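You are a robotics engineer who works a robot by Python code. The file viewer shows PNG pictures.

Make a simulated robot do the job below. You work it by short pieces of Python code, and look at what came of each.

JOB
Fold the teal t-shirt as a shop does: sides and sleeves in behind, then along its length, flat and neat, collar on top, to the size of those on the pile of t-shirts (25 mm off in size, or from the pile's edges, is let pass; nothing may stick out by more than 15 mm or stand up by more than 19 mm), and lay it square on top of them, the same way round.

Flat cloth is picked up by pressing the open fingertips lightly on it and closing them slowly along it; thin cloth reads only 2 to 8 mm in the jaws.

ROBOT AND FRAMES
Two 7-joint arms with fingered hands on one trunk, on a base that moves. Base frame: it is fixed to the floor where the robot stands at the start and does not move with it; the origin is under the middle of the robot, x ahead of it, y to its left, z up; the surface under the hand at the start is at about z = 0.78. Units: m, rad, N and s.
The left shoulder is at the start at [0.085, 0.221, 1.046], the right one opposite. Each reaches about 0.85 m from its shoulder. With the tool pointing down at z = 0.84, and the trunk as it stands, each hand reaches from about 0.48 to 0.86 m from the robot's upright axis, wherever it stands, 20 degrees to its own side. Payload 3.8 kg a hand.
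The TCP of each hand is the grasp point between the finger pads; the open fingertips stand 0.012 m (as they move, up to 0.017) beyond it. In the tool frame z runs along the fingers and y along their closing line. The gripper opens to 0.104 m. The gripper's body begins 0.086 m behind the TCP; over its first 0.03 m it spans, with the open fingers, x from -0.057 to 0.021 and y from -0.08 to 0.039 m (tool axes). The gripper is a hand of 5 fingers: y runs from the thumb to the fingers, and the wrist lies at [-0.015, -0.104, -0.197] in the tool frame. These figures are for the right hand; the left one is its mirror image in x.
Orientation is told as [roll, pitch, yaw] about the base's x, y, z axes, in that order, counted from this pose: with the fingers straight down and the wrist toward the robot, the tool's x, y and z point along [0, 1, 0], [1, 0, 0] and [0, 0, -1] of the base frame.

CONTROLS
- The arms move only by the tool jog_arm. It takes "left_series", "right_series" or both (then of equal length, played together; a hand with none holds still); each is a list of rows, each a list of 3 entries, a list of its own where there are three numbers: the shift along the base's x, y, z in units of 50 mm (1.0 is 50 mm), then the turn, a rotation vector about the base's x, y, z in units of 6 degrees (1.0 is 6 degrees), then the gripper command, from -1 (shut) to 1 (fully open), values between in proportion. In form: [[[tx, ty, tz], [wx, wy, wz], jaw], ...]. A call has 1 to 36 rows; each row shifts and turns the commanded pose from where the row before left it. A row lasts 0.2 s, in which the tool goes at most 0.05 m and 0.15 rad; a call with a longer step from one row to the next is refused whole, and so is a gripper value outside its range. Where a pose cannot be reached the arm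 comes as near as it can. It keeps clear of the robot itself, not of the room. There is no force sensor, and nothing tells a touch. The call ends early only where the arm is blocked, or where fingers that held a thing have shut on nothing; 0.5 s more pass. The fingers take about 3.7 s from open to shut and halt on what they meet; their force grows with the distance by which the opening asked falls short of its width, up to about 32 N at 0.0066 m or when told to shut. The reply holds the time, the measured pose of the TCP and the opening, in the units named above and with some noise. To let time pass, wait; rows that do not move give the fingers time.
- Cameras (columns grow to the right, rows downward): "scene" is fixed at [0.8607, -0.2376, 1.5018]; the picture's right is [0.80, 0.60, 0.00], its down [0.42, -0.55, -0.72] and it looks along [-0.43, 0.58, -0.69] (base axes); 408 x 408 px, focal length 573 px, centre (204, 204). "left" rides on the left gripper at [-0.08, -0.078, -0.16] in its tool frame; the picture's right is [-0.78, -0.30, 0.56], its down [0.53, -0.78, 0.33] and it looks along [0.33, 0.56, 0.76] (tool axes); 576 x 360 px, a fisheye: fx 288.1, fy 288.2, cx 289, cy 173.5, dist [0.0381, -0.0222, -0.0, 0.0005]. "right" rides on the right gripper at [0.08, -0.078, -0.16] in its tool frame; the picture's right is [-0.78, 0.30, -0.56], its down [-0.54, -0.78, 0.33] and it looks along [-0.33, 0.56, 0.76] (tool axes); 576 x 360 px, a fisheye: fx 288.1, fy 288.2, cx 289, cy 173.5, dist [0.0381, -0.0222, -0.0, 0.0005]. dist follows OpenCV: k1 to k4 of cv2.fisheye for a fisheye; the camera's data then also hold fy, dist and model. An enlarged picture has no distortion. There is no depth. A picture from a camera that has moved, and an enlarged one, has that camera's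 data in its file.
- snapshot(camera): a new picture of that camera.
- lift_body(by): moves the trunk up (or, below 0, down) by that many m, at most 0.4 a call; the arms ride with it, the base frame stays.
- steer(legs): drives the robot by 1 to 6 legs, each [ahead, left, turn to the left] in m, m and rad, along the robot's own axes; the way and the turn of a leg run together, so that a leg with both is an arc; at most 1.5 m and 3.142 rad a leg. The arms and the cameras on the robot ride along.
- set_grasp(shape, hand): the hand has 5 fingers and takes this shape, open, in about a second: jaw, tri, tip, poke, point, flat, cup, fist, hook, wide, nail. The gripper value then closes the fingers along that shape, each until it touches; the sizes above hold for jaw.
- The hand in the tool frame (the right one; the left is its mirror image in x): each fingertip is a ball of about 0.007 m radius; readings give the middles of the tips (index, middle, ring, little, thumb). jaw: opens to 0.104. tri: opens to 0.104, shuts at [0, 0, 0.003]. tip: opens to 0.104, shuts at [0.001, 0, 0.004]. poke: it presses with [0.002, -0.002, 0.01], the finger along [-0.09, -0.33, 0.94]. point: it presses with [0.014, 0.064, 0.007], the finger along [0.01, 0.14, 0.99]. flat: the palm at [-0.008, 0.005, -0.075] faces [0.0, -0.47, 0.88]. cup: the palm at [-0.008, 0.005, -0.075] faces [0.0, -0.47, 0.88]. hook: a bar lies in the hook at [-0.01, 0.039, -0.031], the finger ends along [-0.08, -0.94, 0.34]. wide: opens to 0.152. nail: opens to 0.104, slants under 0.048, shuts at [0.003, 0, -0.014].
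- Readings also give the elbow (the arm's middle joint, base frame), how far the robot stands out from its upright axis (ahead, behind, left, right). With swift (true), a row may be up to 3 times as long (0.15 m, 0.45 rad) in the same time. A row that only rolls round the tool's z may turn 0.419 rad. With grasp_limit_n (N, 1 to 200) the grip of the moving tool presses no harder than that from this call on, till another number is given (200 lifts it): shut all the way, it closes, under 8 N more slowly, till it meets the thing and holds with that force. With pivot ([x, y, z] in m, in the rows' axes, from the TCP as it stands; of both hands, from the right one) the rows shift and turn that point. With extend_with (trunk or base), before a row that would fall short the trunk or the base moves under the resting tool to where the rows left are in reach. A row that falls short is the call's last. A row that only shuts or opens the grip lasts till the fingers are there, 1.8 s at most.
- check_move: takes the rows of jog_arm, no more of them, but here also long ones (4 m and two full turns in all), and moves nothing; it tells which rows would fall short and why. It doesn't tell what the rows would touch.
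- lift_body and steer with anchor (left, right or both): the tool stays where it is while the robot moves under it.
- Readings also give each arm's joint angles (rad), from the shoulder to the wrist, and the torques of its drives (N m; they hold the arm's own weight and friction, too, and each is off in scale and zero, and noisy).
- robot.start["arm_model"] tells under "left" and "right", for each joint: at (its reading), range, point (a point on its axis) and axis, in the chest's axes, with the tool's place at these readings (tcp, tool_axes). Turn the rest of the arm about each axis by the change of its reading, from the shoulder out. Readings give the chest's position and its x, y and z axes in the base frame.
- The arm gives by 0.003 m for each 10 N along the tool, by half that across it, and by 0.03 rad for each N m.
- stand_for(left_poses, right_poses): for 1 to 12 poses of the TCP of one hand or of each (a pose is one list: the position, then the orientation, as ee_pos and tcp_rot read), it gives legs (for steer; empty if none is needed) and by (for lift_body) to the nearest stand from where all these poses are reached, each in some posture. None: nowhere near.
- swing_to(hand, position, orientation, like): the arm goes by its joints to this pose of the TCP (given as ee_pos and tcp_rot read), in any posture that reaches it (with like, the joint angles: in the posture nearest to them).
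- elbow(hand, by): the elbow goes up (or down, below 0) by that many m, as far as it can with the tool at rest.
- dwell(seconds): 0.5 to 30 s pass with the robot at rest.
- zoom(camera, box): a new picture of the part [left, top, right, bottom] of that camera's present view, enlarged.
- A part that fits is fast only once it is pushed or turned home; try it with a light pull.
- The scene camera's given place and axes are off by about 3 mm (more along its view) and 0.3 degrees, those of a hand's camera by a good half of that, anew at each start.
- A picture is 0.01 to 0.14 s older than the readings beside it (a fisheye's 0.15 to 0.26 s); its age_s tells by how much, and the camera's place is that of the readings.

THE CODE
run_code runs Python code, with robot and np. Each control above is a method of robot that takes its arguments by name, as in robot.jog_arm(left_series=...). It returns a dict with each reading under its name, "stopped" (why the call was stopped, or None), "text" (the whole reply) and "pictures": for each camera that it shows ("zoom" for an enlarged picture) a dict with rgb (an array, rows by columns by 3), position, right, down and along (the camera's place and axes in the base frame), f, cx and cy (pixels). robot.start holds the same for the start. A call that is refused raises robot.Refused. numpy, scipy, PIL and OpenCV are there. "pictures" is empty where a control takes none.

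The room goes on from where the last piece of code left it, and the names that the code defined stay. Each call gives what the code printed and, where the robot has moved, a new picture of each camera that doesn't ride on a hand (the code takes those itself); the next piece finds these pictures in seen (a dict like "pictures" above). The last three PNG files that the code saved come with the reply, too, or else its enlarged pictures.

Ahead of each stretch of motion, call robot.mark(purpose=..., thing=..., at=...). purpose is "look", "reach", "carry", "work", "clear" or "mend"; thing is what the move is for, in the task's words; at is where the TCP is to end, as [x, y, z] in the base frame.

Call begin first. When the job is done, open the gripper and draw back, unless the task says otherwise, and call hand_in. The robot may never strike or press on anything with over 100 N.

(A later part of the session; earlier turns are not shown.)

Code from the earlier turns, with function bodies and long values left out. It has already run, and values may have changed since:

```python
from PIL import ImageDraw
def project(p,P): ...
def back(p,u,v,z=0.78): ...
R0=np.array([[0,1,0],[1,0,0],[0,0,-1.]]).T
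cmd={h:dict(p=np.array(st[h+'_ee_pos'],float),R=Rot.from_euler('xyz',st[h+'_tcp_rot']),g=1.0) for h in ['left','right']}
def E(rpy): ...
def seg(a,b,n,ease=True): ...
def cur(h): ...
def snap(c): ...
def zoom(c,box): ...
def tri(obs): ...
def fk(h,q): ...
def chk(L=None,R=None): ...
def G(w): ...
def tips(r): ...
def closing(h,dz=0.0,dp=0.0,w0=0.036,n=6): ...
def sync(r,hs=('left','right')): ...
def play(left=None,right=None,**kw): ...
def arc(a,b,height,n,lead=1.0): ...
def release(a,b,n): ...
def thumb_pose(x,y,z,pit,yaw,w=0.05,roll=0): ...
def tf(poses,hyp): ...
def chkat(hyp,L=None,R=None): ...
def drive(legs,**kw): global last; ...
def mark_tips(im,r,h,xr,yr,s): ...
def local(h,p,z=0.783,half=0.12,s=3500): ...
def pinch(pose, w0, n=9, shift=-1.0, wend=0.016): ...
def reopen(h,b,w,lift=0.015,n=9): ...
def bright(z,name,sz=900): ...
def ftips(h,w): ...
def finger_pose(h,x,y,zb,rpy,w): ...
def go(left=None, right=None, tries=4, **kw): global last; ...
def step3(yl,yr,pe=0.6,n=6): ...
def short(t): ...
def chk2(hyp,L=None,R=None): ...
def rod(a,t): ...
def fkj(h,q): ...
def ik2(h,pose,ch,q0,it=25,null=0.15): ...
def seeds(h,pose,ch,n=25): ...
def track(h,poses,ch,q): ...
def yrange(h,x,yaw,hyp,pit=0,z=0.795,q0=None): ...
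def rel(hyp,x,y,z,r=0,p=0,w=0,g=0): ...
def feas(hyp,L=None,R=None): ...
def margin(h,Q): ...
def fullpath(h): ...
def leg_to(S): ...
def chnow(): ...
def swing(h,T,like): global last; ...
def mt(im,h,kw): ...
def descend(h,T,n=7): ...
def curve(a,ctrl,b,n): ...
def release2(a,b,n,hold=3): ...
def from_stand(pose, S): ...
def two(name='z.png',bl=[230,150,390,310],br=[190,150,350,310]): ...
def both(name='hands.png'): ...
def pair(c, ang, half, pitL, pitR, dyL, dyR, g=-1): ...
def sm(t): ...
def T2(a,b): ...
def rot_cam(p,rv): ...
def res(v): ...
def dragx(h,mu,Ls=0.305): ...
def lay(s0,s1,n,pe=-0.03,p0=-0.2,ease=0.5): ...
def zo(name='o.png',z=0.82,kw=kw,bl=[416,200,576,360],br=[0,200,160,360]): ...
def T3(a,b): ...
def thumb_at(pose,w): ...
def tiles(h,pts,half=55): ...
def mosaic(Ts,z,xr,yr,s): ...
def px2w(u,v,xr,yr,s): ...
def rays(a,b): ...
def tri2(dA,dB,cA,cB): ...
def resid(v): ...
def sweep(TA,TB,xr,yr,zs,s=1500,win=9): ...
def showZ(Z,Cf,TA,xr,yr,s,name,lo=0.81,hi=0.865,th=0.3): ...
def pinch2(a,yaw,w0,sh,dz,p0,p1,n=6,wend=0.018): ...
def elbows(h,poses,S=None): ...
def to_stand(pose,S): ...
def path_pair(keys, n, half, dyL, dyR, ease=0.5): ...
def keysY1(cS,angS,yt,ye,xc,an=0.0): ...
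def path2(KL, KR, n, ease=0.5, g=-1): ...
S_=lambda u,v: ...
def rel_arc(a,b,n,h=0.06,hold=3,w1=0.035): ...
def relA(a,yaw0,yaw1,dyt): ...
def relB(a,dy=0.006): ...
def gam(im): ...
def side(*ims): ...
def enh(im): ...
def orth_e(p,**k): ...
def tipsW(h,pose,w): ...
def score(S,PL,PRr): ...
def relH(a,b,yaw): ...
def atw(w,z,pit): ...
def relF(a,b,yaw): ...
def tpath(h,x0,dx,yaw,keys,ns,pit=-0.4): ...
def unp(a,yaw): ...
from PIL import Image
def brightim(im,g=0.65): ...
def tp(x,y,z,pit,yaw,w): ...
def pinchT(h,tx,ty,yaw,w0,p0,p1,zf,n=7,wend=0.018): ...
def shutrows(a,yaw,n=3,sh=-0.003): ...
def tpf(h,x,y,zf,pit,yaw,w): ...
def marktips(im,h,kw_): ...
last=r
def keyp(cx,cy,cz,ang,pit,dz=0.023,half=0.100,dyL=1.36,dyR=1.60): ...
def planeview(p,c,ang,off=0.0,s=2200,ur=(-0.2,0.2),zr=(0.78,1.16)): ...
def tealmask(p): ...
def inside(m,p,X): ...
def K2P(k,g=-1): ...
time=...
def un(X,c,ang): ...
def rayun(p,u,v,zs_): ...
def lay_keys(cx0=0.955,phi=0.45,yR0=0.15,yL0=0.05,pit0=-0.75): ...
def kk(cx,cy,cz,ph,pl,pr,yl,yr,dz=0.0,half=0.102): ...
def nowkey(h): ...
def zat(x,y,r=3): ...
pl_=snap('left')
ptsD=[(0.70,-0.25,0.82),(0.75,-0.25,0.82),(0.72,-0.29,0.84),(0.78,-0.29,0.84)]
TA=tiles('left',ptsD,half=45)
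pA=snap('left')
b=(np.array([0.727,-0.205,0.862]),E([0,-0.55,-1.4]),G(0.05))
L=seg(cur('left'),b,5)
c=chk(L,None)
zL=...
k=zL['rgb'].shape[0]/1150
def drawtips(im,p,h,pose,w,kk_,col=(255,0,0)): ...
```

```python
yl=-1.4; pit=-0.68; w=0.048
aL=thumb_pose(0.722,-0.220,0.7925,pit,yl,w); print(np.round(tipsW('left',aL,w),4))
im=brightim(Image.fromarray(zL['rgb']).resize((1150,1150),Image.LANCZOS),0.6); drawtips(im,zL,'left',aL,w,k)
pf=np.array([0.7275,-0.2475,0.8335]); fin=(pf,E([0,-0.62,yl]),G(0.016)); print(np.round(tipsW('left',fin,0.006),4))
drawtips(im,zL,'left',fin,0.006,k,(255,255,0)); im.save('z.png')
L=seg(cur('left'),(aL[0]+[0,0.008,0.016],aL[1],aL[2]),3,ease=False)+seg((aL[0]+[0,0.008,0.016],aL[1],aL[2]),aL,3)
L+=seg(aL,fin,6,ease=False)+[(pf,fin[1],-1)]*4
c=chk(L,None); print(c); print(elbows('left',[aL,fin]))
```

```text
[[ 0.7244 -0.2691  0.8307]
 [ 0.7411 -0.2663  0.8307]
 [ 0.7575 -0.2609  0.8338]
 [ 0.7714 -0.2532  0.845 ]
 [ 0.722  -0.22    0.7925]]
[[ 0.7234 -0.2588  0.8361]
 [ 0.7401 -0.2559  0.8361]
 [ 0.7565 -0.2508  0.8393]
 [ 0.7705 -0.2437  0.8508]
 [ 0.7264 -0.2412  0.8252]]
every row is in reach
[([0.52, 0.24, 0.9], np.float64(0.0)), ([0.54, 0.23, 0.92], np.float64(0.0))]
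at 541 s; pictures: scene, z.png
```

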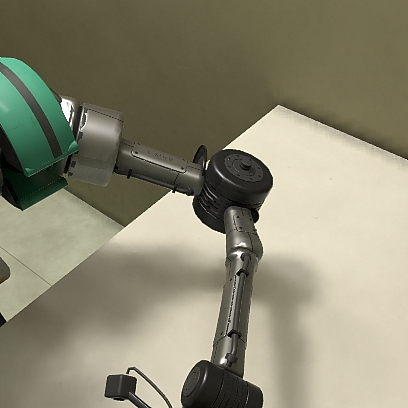

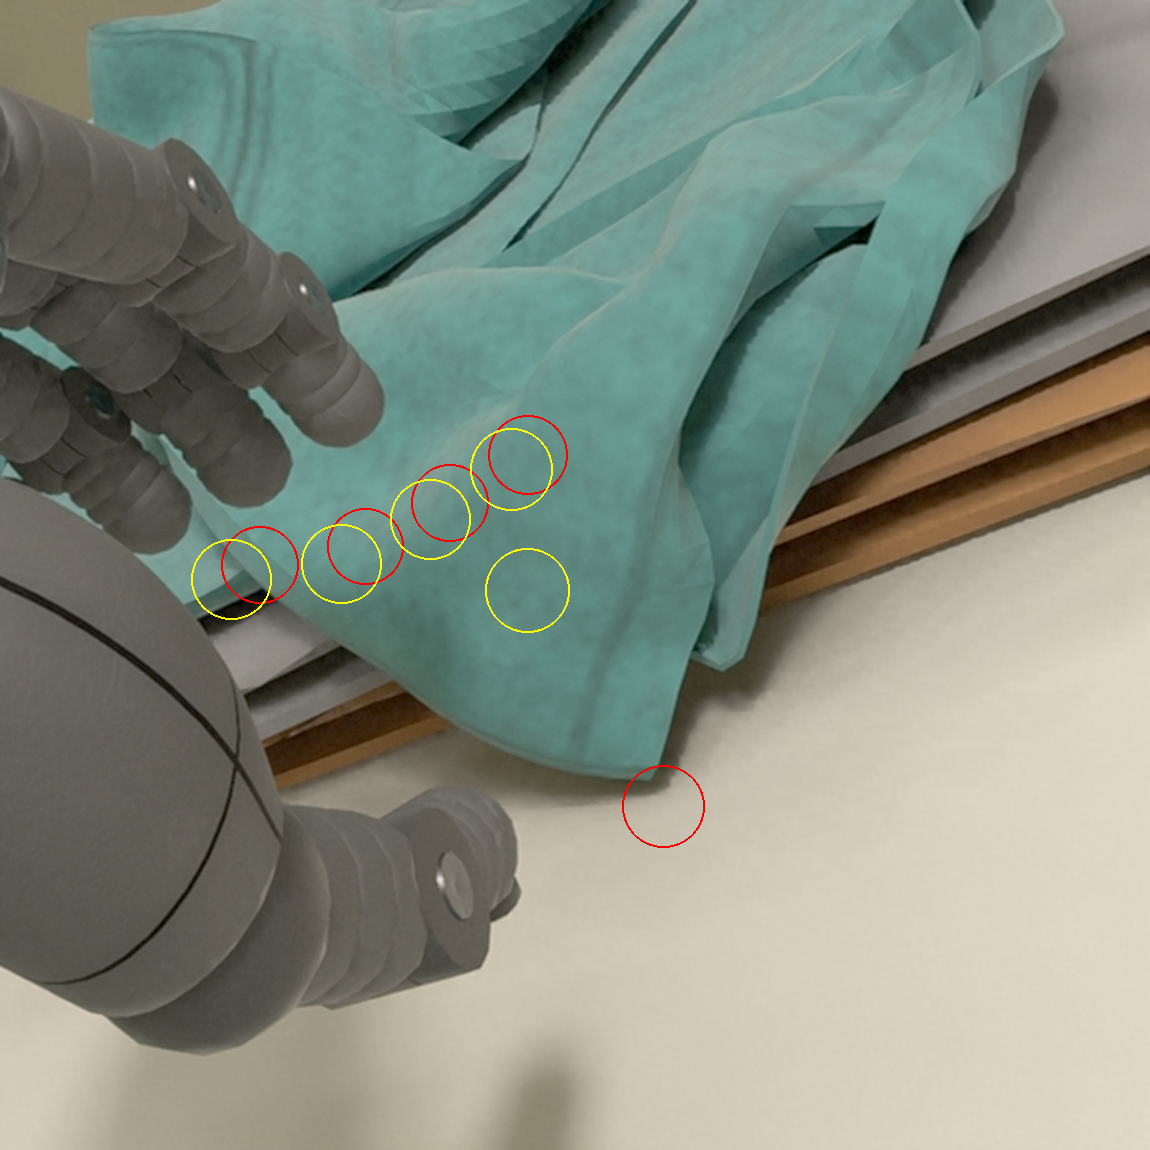

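```python
yl=-1.4; w=0.046
k1=thumb_pose(0.735,-0.222,0.818,-0.72,yl,w)
k2=thumb_pose(0.738,-0.2435,0.7875,-0.85,yl,w)
k3=thumb_pose(0.706,-0.192,0.7875,-0.70,yl,w)
for a in (k1,k2,k3): print(np.round(tipsW('left',a,w)[[0,1,4]],4).tolist(),np.round(a[0],3))
L=seg(cur('left'),k1,3,ease=False)+seg(k1,k2,4)
L2=seg(k2,k3,7)
c=chk(L+L2,None); print(c); print(elbows('left',[k1,k2,k3]))
Qm=k2[1].as_matrix()@R0
print('body low',np.round(k2[0]+Qm@np.array([0,-0.08,-0.086]),3),'wrist',np.round(k2[0]+Qm@np.array([0.015,-0.104,-0.197]),3),'cam',np.round(k2[0]+Qm@np.array([-0.08,-0.078,-0.16]),3))
if 'every row' in c:
    robot.mark(purpose='mend',thing='teal t-shirt, hem corner of the near flap',at=[float(v) for v in k3[0]])
    go(L,None); print(last['left_fingertips'])
    zL=zoom('left',[230,110,430,310]); brightim(Image.fromarray(zL['rgb']).resize((1000,1000),Image.LANCZOS),0.6).save('z.png')
```

```text
[[0.7369, -0.2681, 0.8568], [0.7536, -0.2652, 0.8568], [0.735, -0.222, 0.818]] [ 0.738 -0.242  0.84 ]
[[0.7389, -0.2843, 0.8319], [0.7557, -0.2814, 0.8319], [0.738, -0.2435, 0.7875]] [ 0.741 -0.261  0.812]
[[0.708, -0.2389, 0.8254], [0.7247, -0.236, 0.8254], [0.706, -0.192, 0.7875]] [ 0.71  -0.213  0.809]
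every row is in reach
[([0.53, 0.23, 0.9], np.float64(0.0)), ([0.5, 0.21, 0.86], np.float64(0.0)), ([0.5, 0.27, 0.9], np.float64(0.0))]
body low [ 0.721 -0.145  0.809] wrist [ 0.719 -0.045  0.864] cam [ 0.633 -0.105  0.859]
t 542.9 stopped None
left [0.7403, -0.2585, 0.8148] [0.0, -0.852, -1.394] w 0.0448 elb [0.5019, 0.2071, 0.8531] cmd [ 0.741  -0.2608  0.812 ]
right [0.6539, -0.4869, 0.8501] [0.0, -0.452, 0.051] w 0.0064 elb [0.164, -0.6049, 1.037] cmd [ 0.654 -0.488  0.849]
base [0.1851, -0.0913, -0.149] chest [0.2305, -0.0968, 1.0575] [-0.138, 0.319]
[[-0.0065, 0.0301, 0.0043], [0.0104, 0.03, 0.004], [0.0273, 0.0306, 0.0005], [0.0431, 0.0334, -0.0114], [-0.0003, -0.0285, 0.0029]]
at 543 s; pictures: scene, z.png
```

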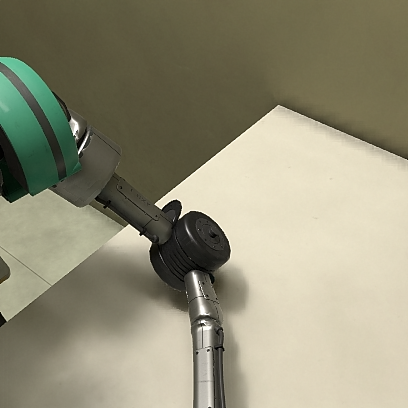

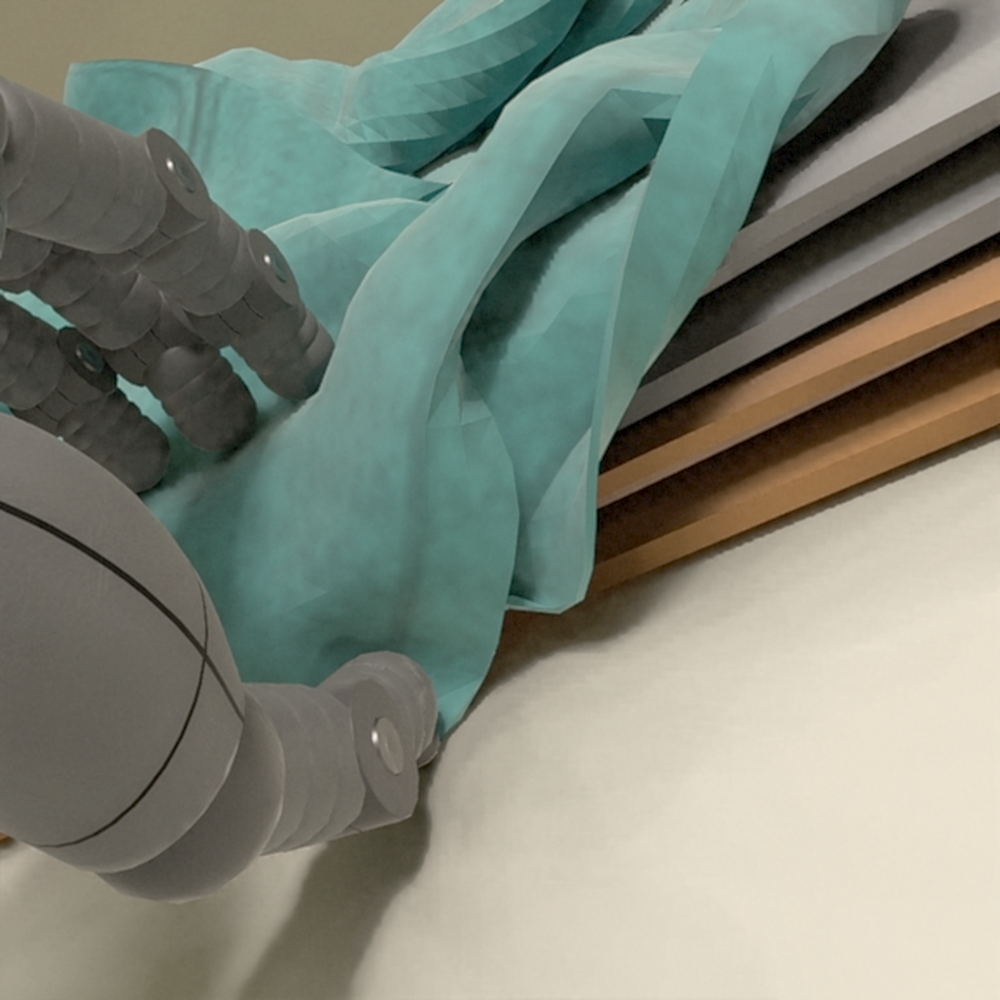

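```python
L=[]
for ty,p,w in [(-0.236,-0.84,0.040),(-0.227,-0.82,0.034),(-0.219,-0.75,0.028),(-0.213,-0.65,0.022),(-0.209,-0.54,0.017)]:
    L.append(thumb_pose(0.738+(ty+0.2435)*-0.45,ty,0.7892,p,yl,w))
for p,w in [(-0.46,0.012),(-0.42,0.008),(-0.40,0.005),(-0.40,0.005)]:
    a=thumb_pose(0.722,-0.208,0.7892,p,yl,w); L.append((a[0],a[1],-1))
c=chk(L,None); print(c); print([e[0] for e in elbows('left',L)])
if 'every row' in c:
    go(L,None); print(last['left_fingertips'])
    zL=zoom('left',[230,110,430,310]); brightim(Image.fromarray(zL['rgb']).resize((1000,1000),Image.LANCZOS),0.6).save('z.png')
    pl_,pr_=both('hands.png')
```

```text
every row is in reach
[[0.5, 0.21, 0.85], [0.5, 0.22, 0.86], [0.5, 0.24, 0.87], [0.52, 0.25, 0.9], [0.53, 0.25, 0.92], [0.54, 0.25, 0.93], [0.54, 0.24, 0.94], [0.54, 0.24, 0.94], [0.54, 0.24, 0.94]]
stopped in row 9 (left hand): the held thing left the tool; the commanded pose is now the measured one
t 546.3 stopped None
left [0.7229, -0.2148, 0.7957] [0.002, -0.4, -1.398] w 0.0 elb [0.544, 0.244, 0.9411] cmd [ 0.7233 -0.2155  0.7957]
right [0.6539, -0.4872, 0.8499] [0.002, -0.452, 0.051] w 0.0064 elb [0.164, -0.6049, 1.037] cmd [ 0.6539 -0.4872  0.8499]
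base [0.1851, -0.0913, -0.149] chest [0.2309, -0.097, 1.0576] [-0.138, 0.319]
[[-0.0056, 0.0064, 0.004], [0.0112, 0.0026, 0.0037], [0.0267, 0.004, 0.0], [0.0429, 0.0056, -0.0122], [-0.0005, -0.004, 0.0026]]
at 546 s; pictures: scene, z.png, hands.png
```

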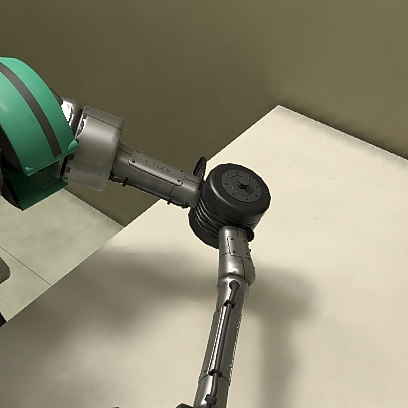

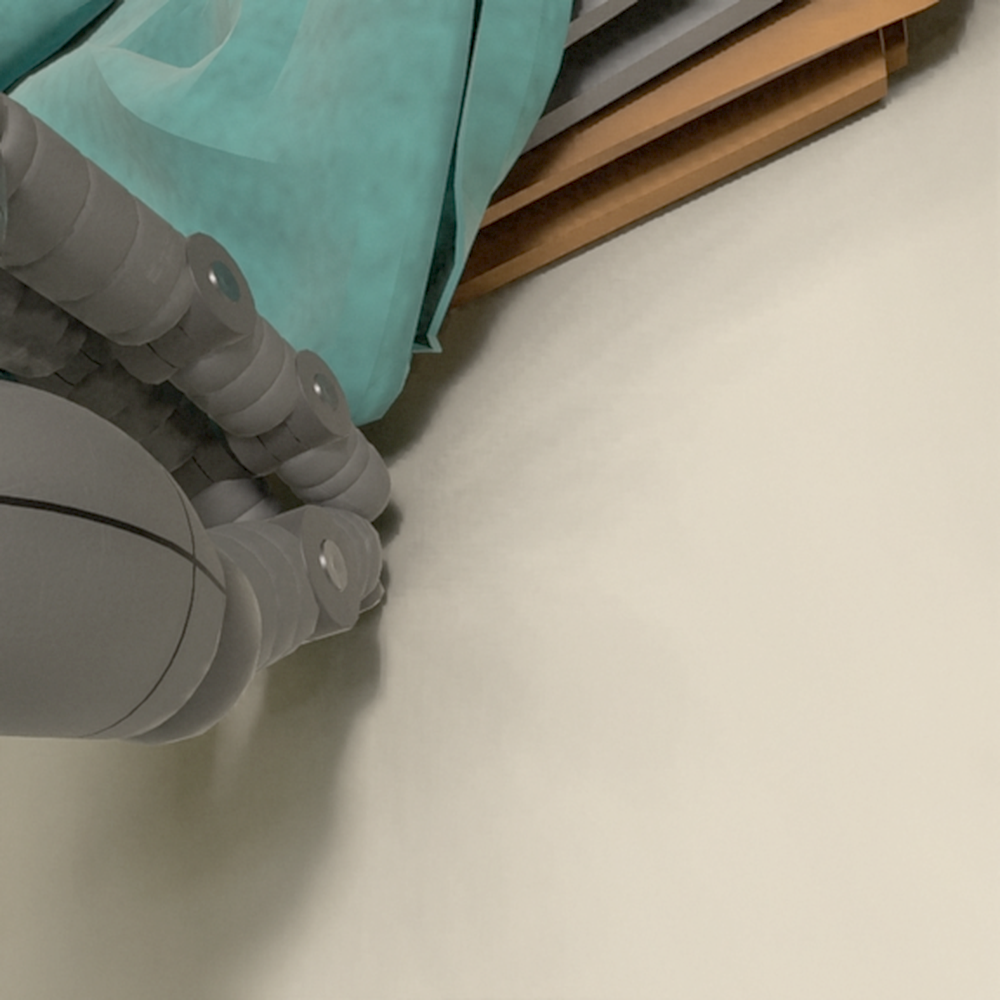

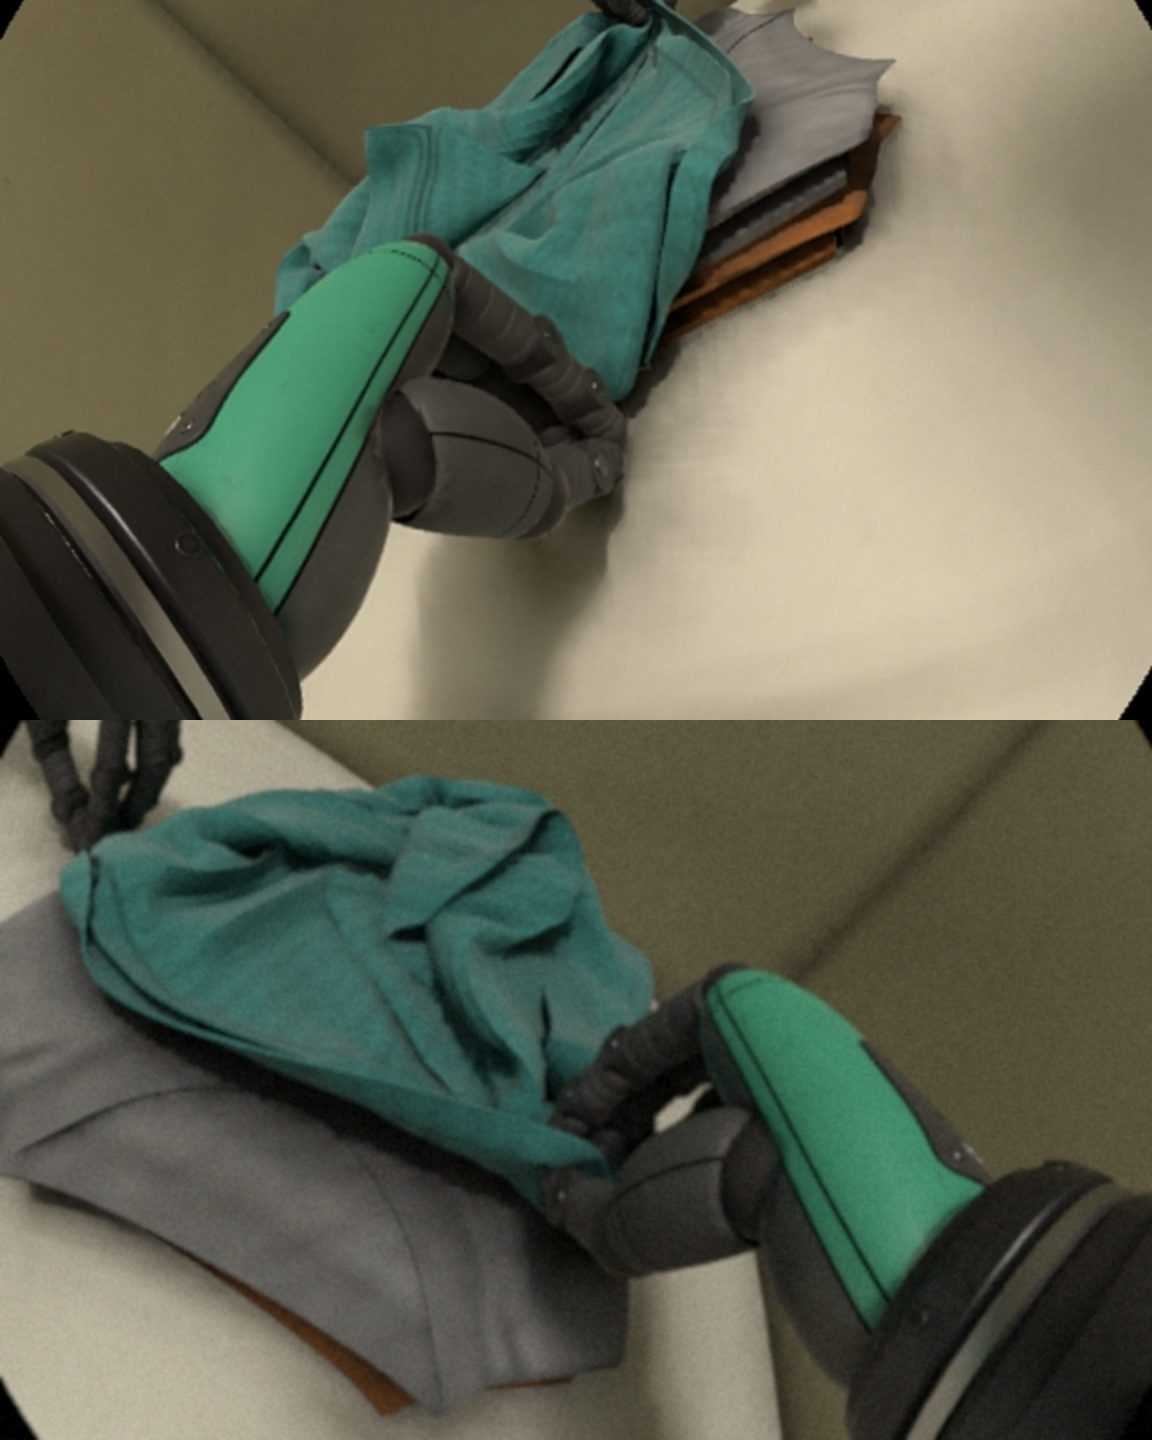

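```python
cmd['right']['g']=-1
b=(np.array([0.735,-0.185,0.850]),E([0,-0.40,-1.4]),G(0.045))
a=cur('left'); L=curve((a[0],a[1],G(0.012)),a[0]+[0,0.03,0.02],b,6)
c=chk(L,None); print(c)
if 'every row' in c:
    go(L,None); time.sleep(0.4)
    zL=zoom('left',[230,90,430,290]); brightim(Image.fromarray(zL['rgb']).resize((1150,1150),Image.LANCZOS),0.6).save('z.png')
    pl_,pr_=both('hands.png')
```

```text
every row is in reach
t 548.0 stopped None
left [0.7353, -0.1836, 0.8501] [0.002, -0.398, -1.4] w 0.0432 elb [0.5402, 0.264, 0.9611] cmd [ 0.735 -0.185  0.85 ]
right [0.6539, -0.4872, 0.8498] [0.002, -0.452, 0.051] w 0.0064 elb [0.164, -0.6049, 1.037] cmd [ 0.6539 -0.4872  0.8499]
base [0.1851, -0.0913, -0.149] chest [0.2309, -0.0971, 1.0576] [-0.138, 0.319]
at 548 s; pictures: scene, z.png, hands.png
```

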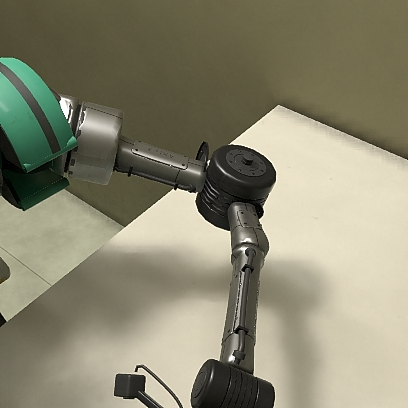

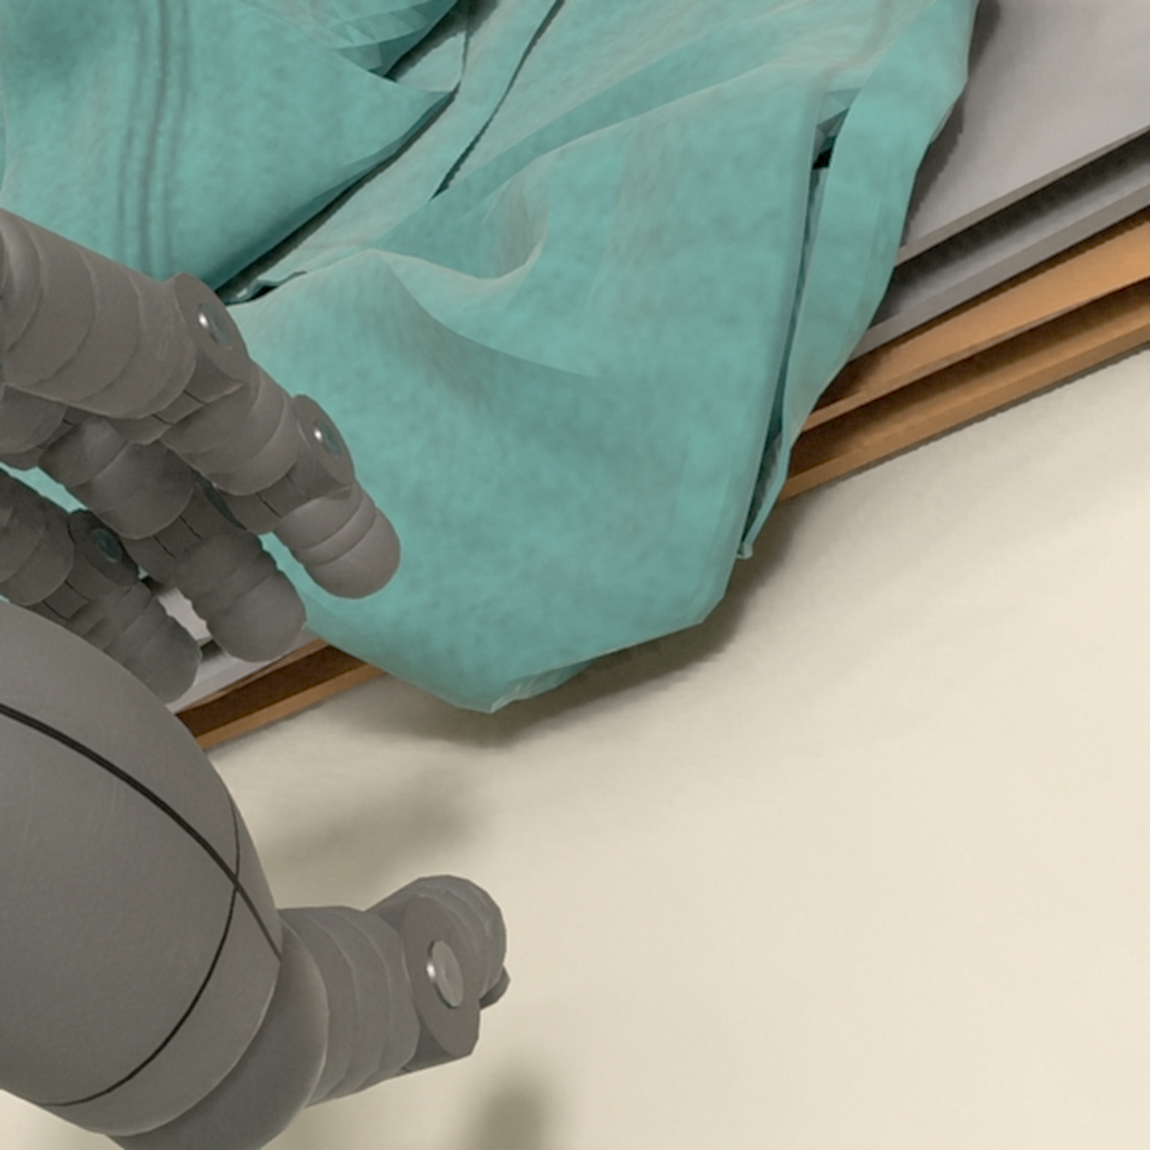

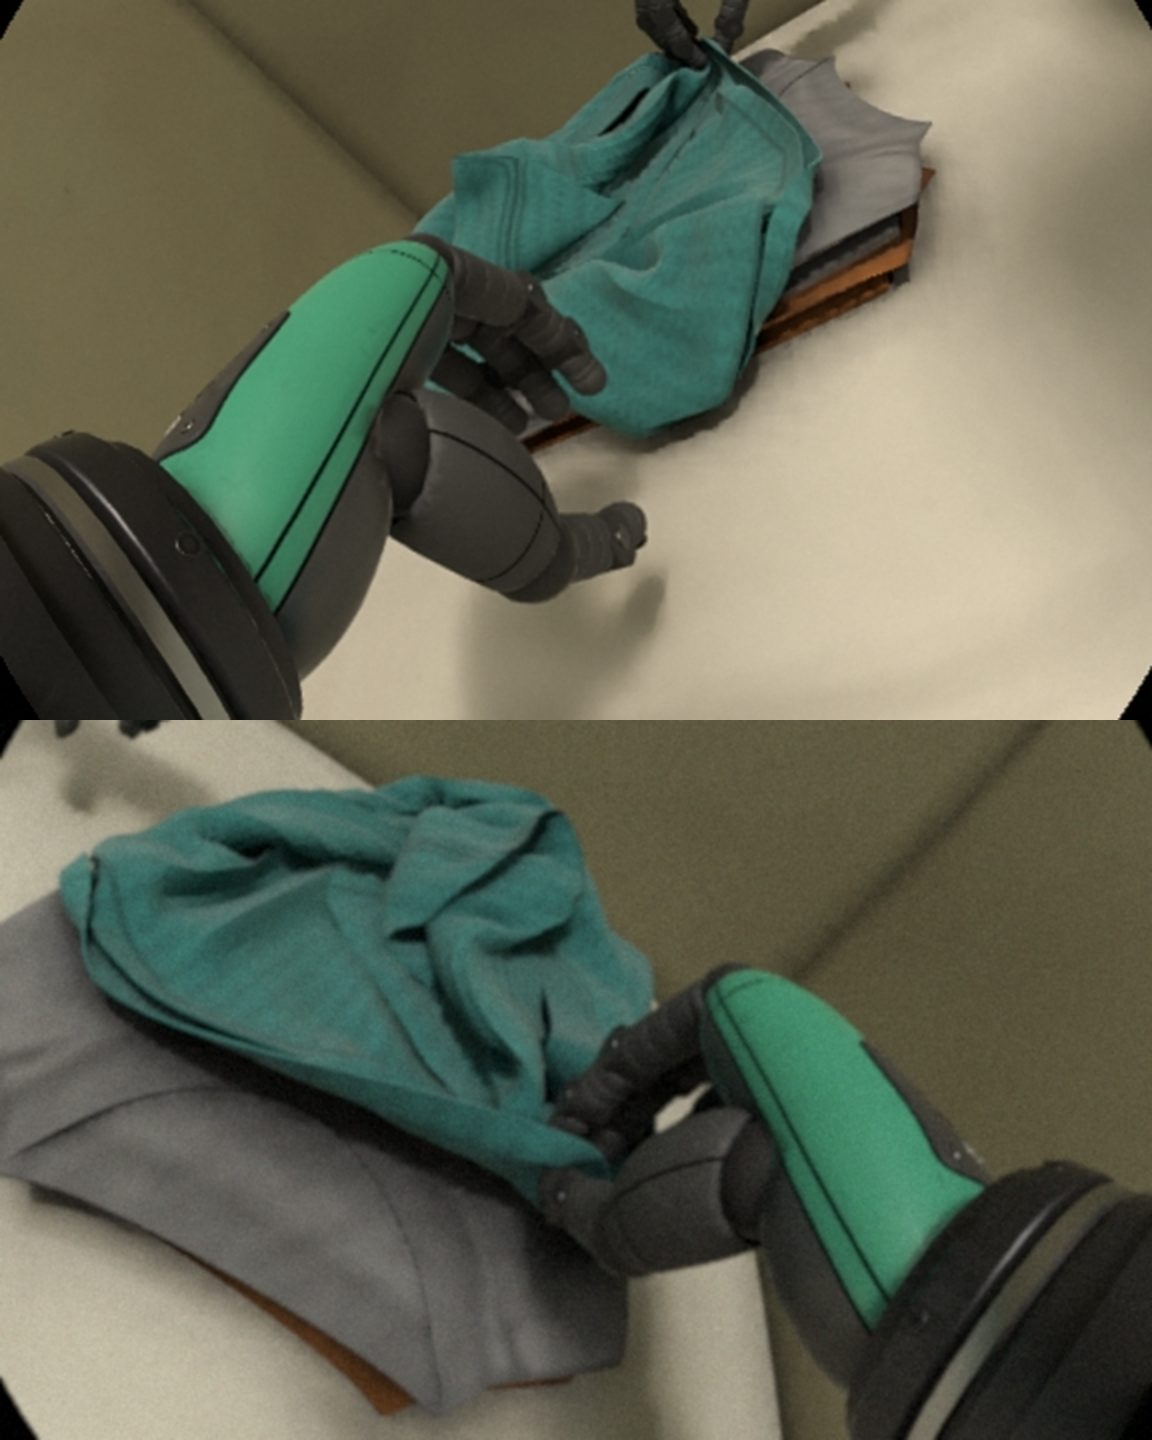

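```python
k=zL['rgb'].shape[0]/1150
for (u,v),(us,vs) in [((492,712),(500,745)),((600,657),(605,697)),((703,622),(712,655))]:
    print('shadow',np.round(back(zL,us*k,vs*k,0.780),4),[np.round(back(zL,u*k,v*k,z),4).tolist() for z in (0.785,0.79,0.795,0.80,0.81)])
for (u,v) in [(600,500),(620,380),(650,250),(770,420),(750,555),(400,680)]:
    print((u,v),[np.round(back(zL,u*k,v*k,z),3).tolist() for z in (0.80,0.815,0.83,0.84)])
print(zL['position'])
```

```text
shadow [ 0.7588 -0.2383  0.78  ] [[0.7572, -0.2421, 0.785], [0.7537, -0.2372, 0.79], [0.7503, -0.2323, 0.795], [0.7468, -0.2275, 0.8], [0.74, -0.2177, 0.81]]
shadow [ 0.7358 -0.2394  0.78  ] [[0.7334, -0.2441, 0.785], [0.7306, -0.2392, 0.79], [0.7278, -0.2343, 0.795], [0.725, -0.2294, 0.8], [0.7195, -0.2195, 0.81]]
shadow [ 0.7141 -0.2389  0.78  ] [[0.7127, -0.2421, 0.785], [0.7105, -0.2373, 0.79], [0.7083, -0.2324, 0.795], [0.706, -0.2275, 0.8], [0.7016, -0.2178, 0.81]]
(600, 500) [[0.722, -0.266, 0.8], [0.714, -0.248, 0.815], [0.706, -0.23, 0.83], [0.701, -0.218, 0.84]]
(620, 380) [[0.716, -0.297, 0.8], [0.708, -0.276, 0.815], [0.701, -0.255, 0.83], [0.696, -0.241, 0.84]]
(650, 250) [[0.705, -0.333, 0.8], [0.699, -0.309, 0.815], [0.692, -0.285, 0.83], [0.688, -0.269, 0.84]]
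(770, 420) [[0.688, -0.265, 0.8], [0.683, -0.247, 0.815], [0.678, -0.229, 0.83], [0.675, -0.217, 0.84]]
(750, 555) [[0.696, -0.237, 0.8], [0.691, -0.222, 0.815], [0.685, -0.206, 0.83], [0.681, -0.196, 0.84]]
(400, 680) [[0.768, -0.244, 0.8], [0.755, -0.228, 0.815], [0.743, -0.212, 0.83], [0.735, -0.201, 0.84]]
[ 0.6326 -0.0657  0.9662]
at 548 s; pictures: none, as the robot has not moved
```

```python
yl=-1.4
a=thumb_pose(0.724,-0.214,0.790,-0.70,yl,0.060)
b=thumb_pose(0.729,-0.248,0.7898,-0.77,yl,0.062)
L=seg(cur('left'),a,5)+seg(a,b,4)
L1=list(L)
L2=[]
for ty,tz,p,w in [(-0.248,0.795,-0.77,0.054),(-0.2475,0.801,-0.77,0.046),(-0.247,0.806,-0.76,0.038),(-0.246,0.811,-0.74,0.030),(-0.245,0.814,-0.72,0.023),(-0.244,0.816,-0.69,0.017)]:
    L2.append(thumb_pose(0.728,ty,tz,p,yl,w))
for w in (0.012,0.008,0.006,0.006):
    q=thumb_pose(0.728,-0.244,0.818,-0.65,yl,w); L2.append((q[0],q[1],-1))
c=chk(L1+L2,None); print(c); print([e[0][2] for e in elbows('left',L1+L2)])
if 'every row' in c:
    go(L1,None); print(last['left_fingertips'])
    zL=zoom('left',[220,130,420,330]); brightim(Image.fromarray(zL['rgb']).resize((1000,1000),Image.LANCZOS),0.6).save('z.png')
```

```text
every row is in reach
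[0.95, 0.94, 0.92, 0.91, 0.89, 0.89, 0.88, 0.88, 0.88, 0.88, 0.88, 0.88, 0.89, 0.89, 0.9, 0.91, 0.91, 0.91, 0.91]
t 550.2 stopped None
left [0.7334, -0.2712, 0.821] [0.004, -0.766, -1.403] w 0.0628 elb [0.522, 0.209, 0.8781] cmd [ 0.7333 -0.2728  0.8184]
right [0.6534, -0.4867, 0.8503] [0.0, -0.452, 0.051] w 0.0064 elb [0.164, -0.6049, 1.037] cmd [ 0.6539 -0.4872  0.8499]
base [0.1851, -0.0913, -0.149] chest [0.2303, -0.0966, 1.0577] [-0.138, 0.319]
[[-0.0054, 0.0369, 0.0038], [0.0118, 0.038, 0.0037], [0.0276, 0.0383, -0.0002], [0.0433, 0.0417, -0.012], [0.0003, -0.0376, 0.0032]]
at 550 s; pictures: scene, z.png
```

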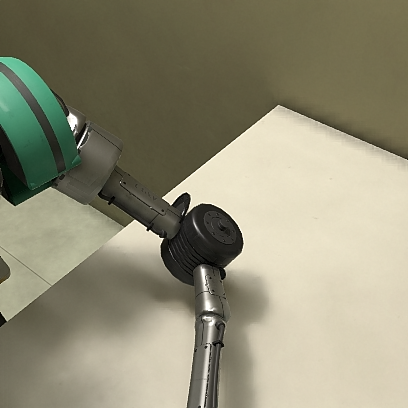

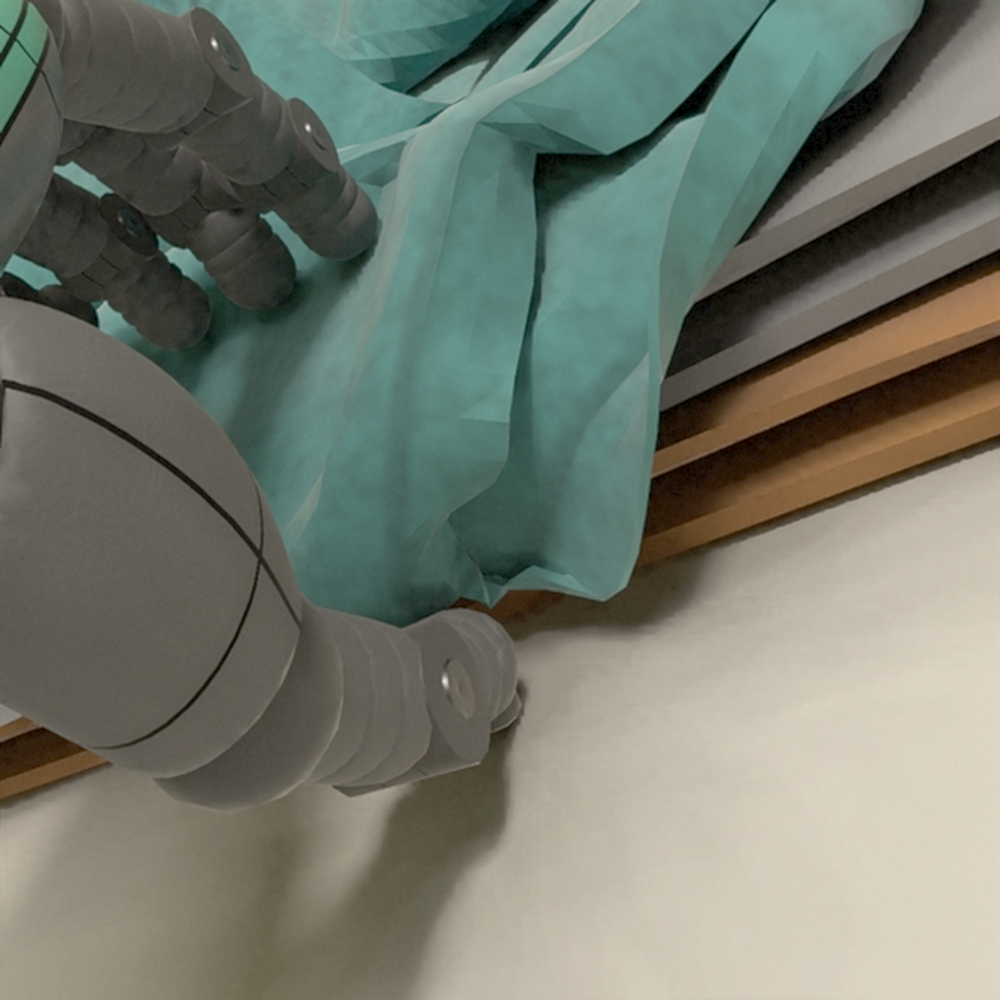

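```python
L2=[]
for ty,tz,p,w in [(-0.2505,0.794,-0.77,0.055),(-0.2515,0.799,-0.77,0.047),(-0.2515,0.804,-0.76,0.039),(-0.251,0.809,-0.74,0.031),(-0.250,0.813,-0.70,0.024),(-0.249,0.817,-0.64,0.017)]:
    L2.append(thumb_pose(0.730,ty,tz,p,yl,w))
for w in (0.012,0.008,0.006,0.006):
    q=thumb_pose(0.730,-0.248,0.820,-0.58,yl,w); L2.append((q[0],q[1],-1))
for a in L2: print(np.round(tipsW('left',a,max((a[2]+1)*0.052,0.006))[[0,4]],4).tolist())
c=chk(L2,None); print(c)
if 'every row' in c:
    go(L2,None); print(last['left_fingertips'])
    zL=zoom('left',[220,110,420,310]); brightim(Image.fromarray(zL['rgb']).resize((1000,1000),Image.LANCZOS),0.6).save('z.png')
    zR=zoom('right',[10,0,210,160]); brightim(Image.fromarray(zR['rgb']).resize((1000,1000),Image.LANCZOS),0.6).save('r.png')
```

```text
[[0.7326, -0.301, 0.8413], [0.73, -0.2505, 0.794]]
[[0.7316, -0.2964, 0.8407], [0.73, -0.2515, 0.799]]
[[0.7307, -0.2911, 0.8398], [0.73, -0.2515, 0.804]]
[[0.7299, -0.2854, 0.8386], [0.73, -0.251, 0.809]]
[[0.7291, -0.2803, 0.8367], [0.73, -0.25, 0.813]]
[[0.7284, -0.2751, 0.8347], [0.73, -0.249, 0.817]]
[[0.7275, -0.2685, 0.8318], [0.7304, -0.2505, 0.8216]]
[[0.7272, -0.2669, 0.8307], [0.7301, -0.2488, 0.8205]]
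[[0.727, -0.266, 0.8301], [0.73, -0.248, 0.82]]
[[0.727, -0.266, 0.8301], [0.73, -0.248, 0.82]]
every row is in reach
t 553.0 stopped None
left [0.731, -0.2543, 0.8278] [-0.002, -0.58, -1.4] w 0.0088 elb [0.548, 0.2258, 0.93] cmd [ 0.7311 -0.2546  0.828 ]
right [0.6538, -0.4872, 0.8499] [0.002, -0.452, 0.051] w 0.0064 elb [0.1639, -0.605, 1.0361] cmd [ 0.6539 -0.4872  0.8499]
base [0.1851, -0.0913, -0.149] chest [0.2312, -0.0969, 1.0571] [-0.138, 0.319]
[[-0.0065, 0.0094, 0.004], [0.0115, 0.0097, 0.003], [0.0277, 0.0065, 0.0002], [0.0435, 0.0086, -0.0121], [-0.0015, -0.0046, 0.0008]]
at 553 s; pictures: scene, z.png, r.png
```

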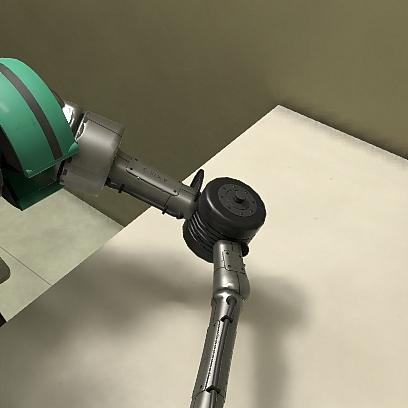

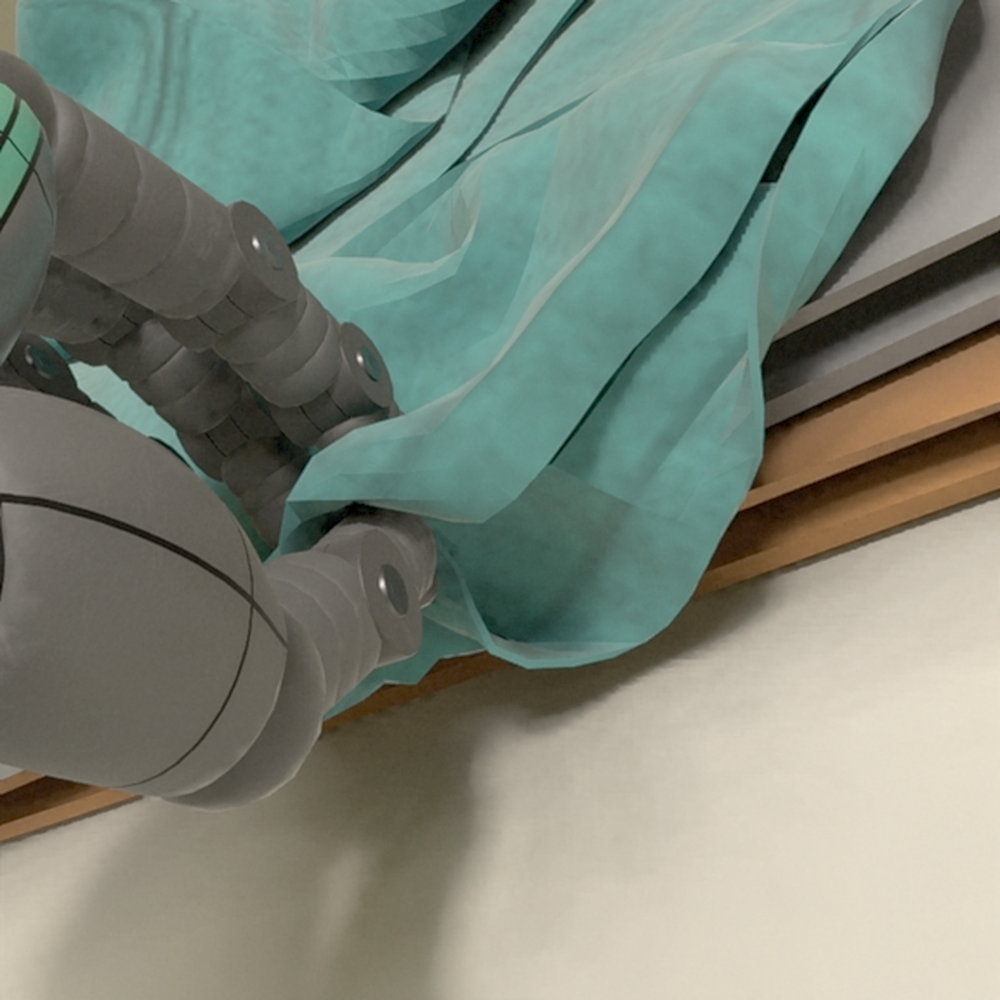

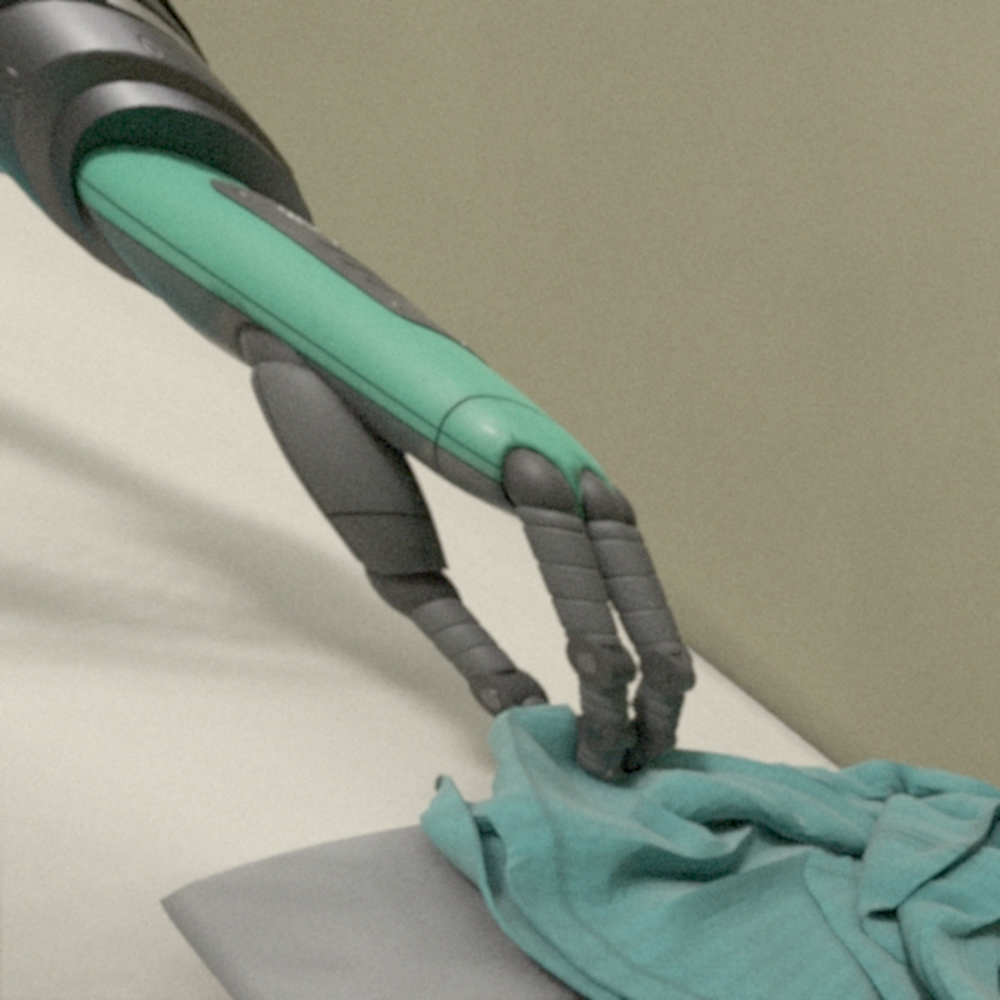

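```python
cmd['left']['g']=-1; cmd['right']['g']=-1
K=[[*cmd['left']['p'],-0.58,-1.4],[0.712,-0.240,0.865,-0.45,-1.4],[0.685,-0.245,0.905,-0.3,-1.4],[0.672,-0.275,0.928,-0.15,-1.4]]
L,_=path2(K,K,10)
c=chk(L,None); print(c)
if 'every row' in c:
    robot.mark(purpose='work',thing='teal t-shirt, folding the near flap in again',at=[0.66,-0.385,0.85])
    go(L,None,tries=1); print(last['left_fingertips'])
    pl_,pr_=both('hands.png')
```

```text
every row is in reach
t 555.5 stopped None
left [0.6713, -0.2742, 0.9276] [0.002, -0.149, -1.405] w 0.0026 elb [0.5888, 0.1729, 1.0411] cmd [ 0.672 -0.275  0.928]
right [0.6538, -0.4873, 0.8496] [0.002, -0.452, 0.051] w 0.0064 elb [0.164, -0.6049, 1.0379] cmd [ 0.6539 -0.4872  0.8499]
base [0.1851, -0.0913, -0.149] chest [0.2309, -0.0971, 1.0581] [-0.138, 0.319]
[[-0.0062, 0.0092, 0.0047], [0.0112, 0.0092, 0.0041], [0.0284, 0.002, 0.0002], [0.0418, 0.0037, -0.0122], [-0.0023, -0.0051, 0.0006]]
at 556 s; pictures: scene, hands.png
```

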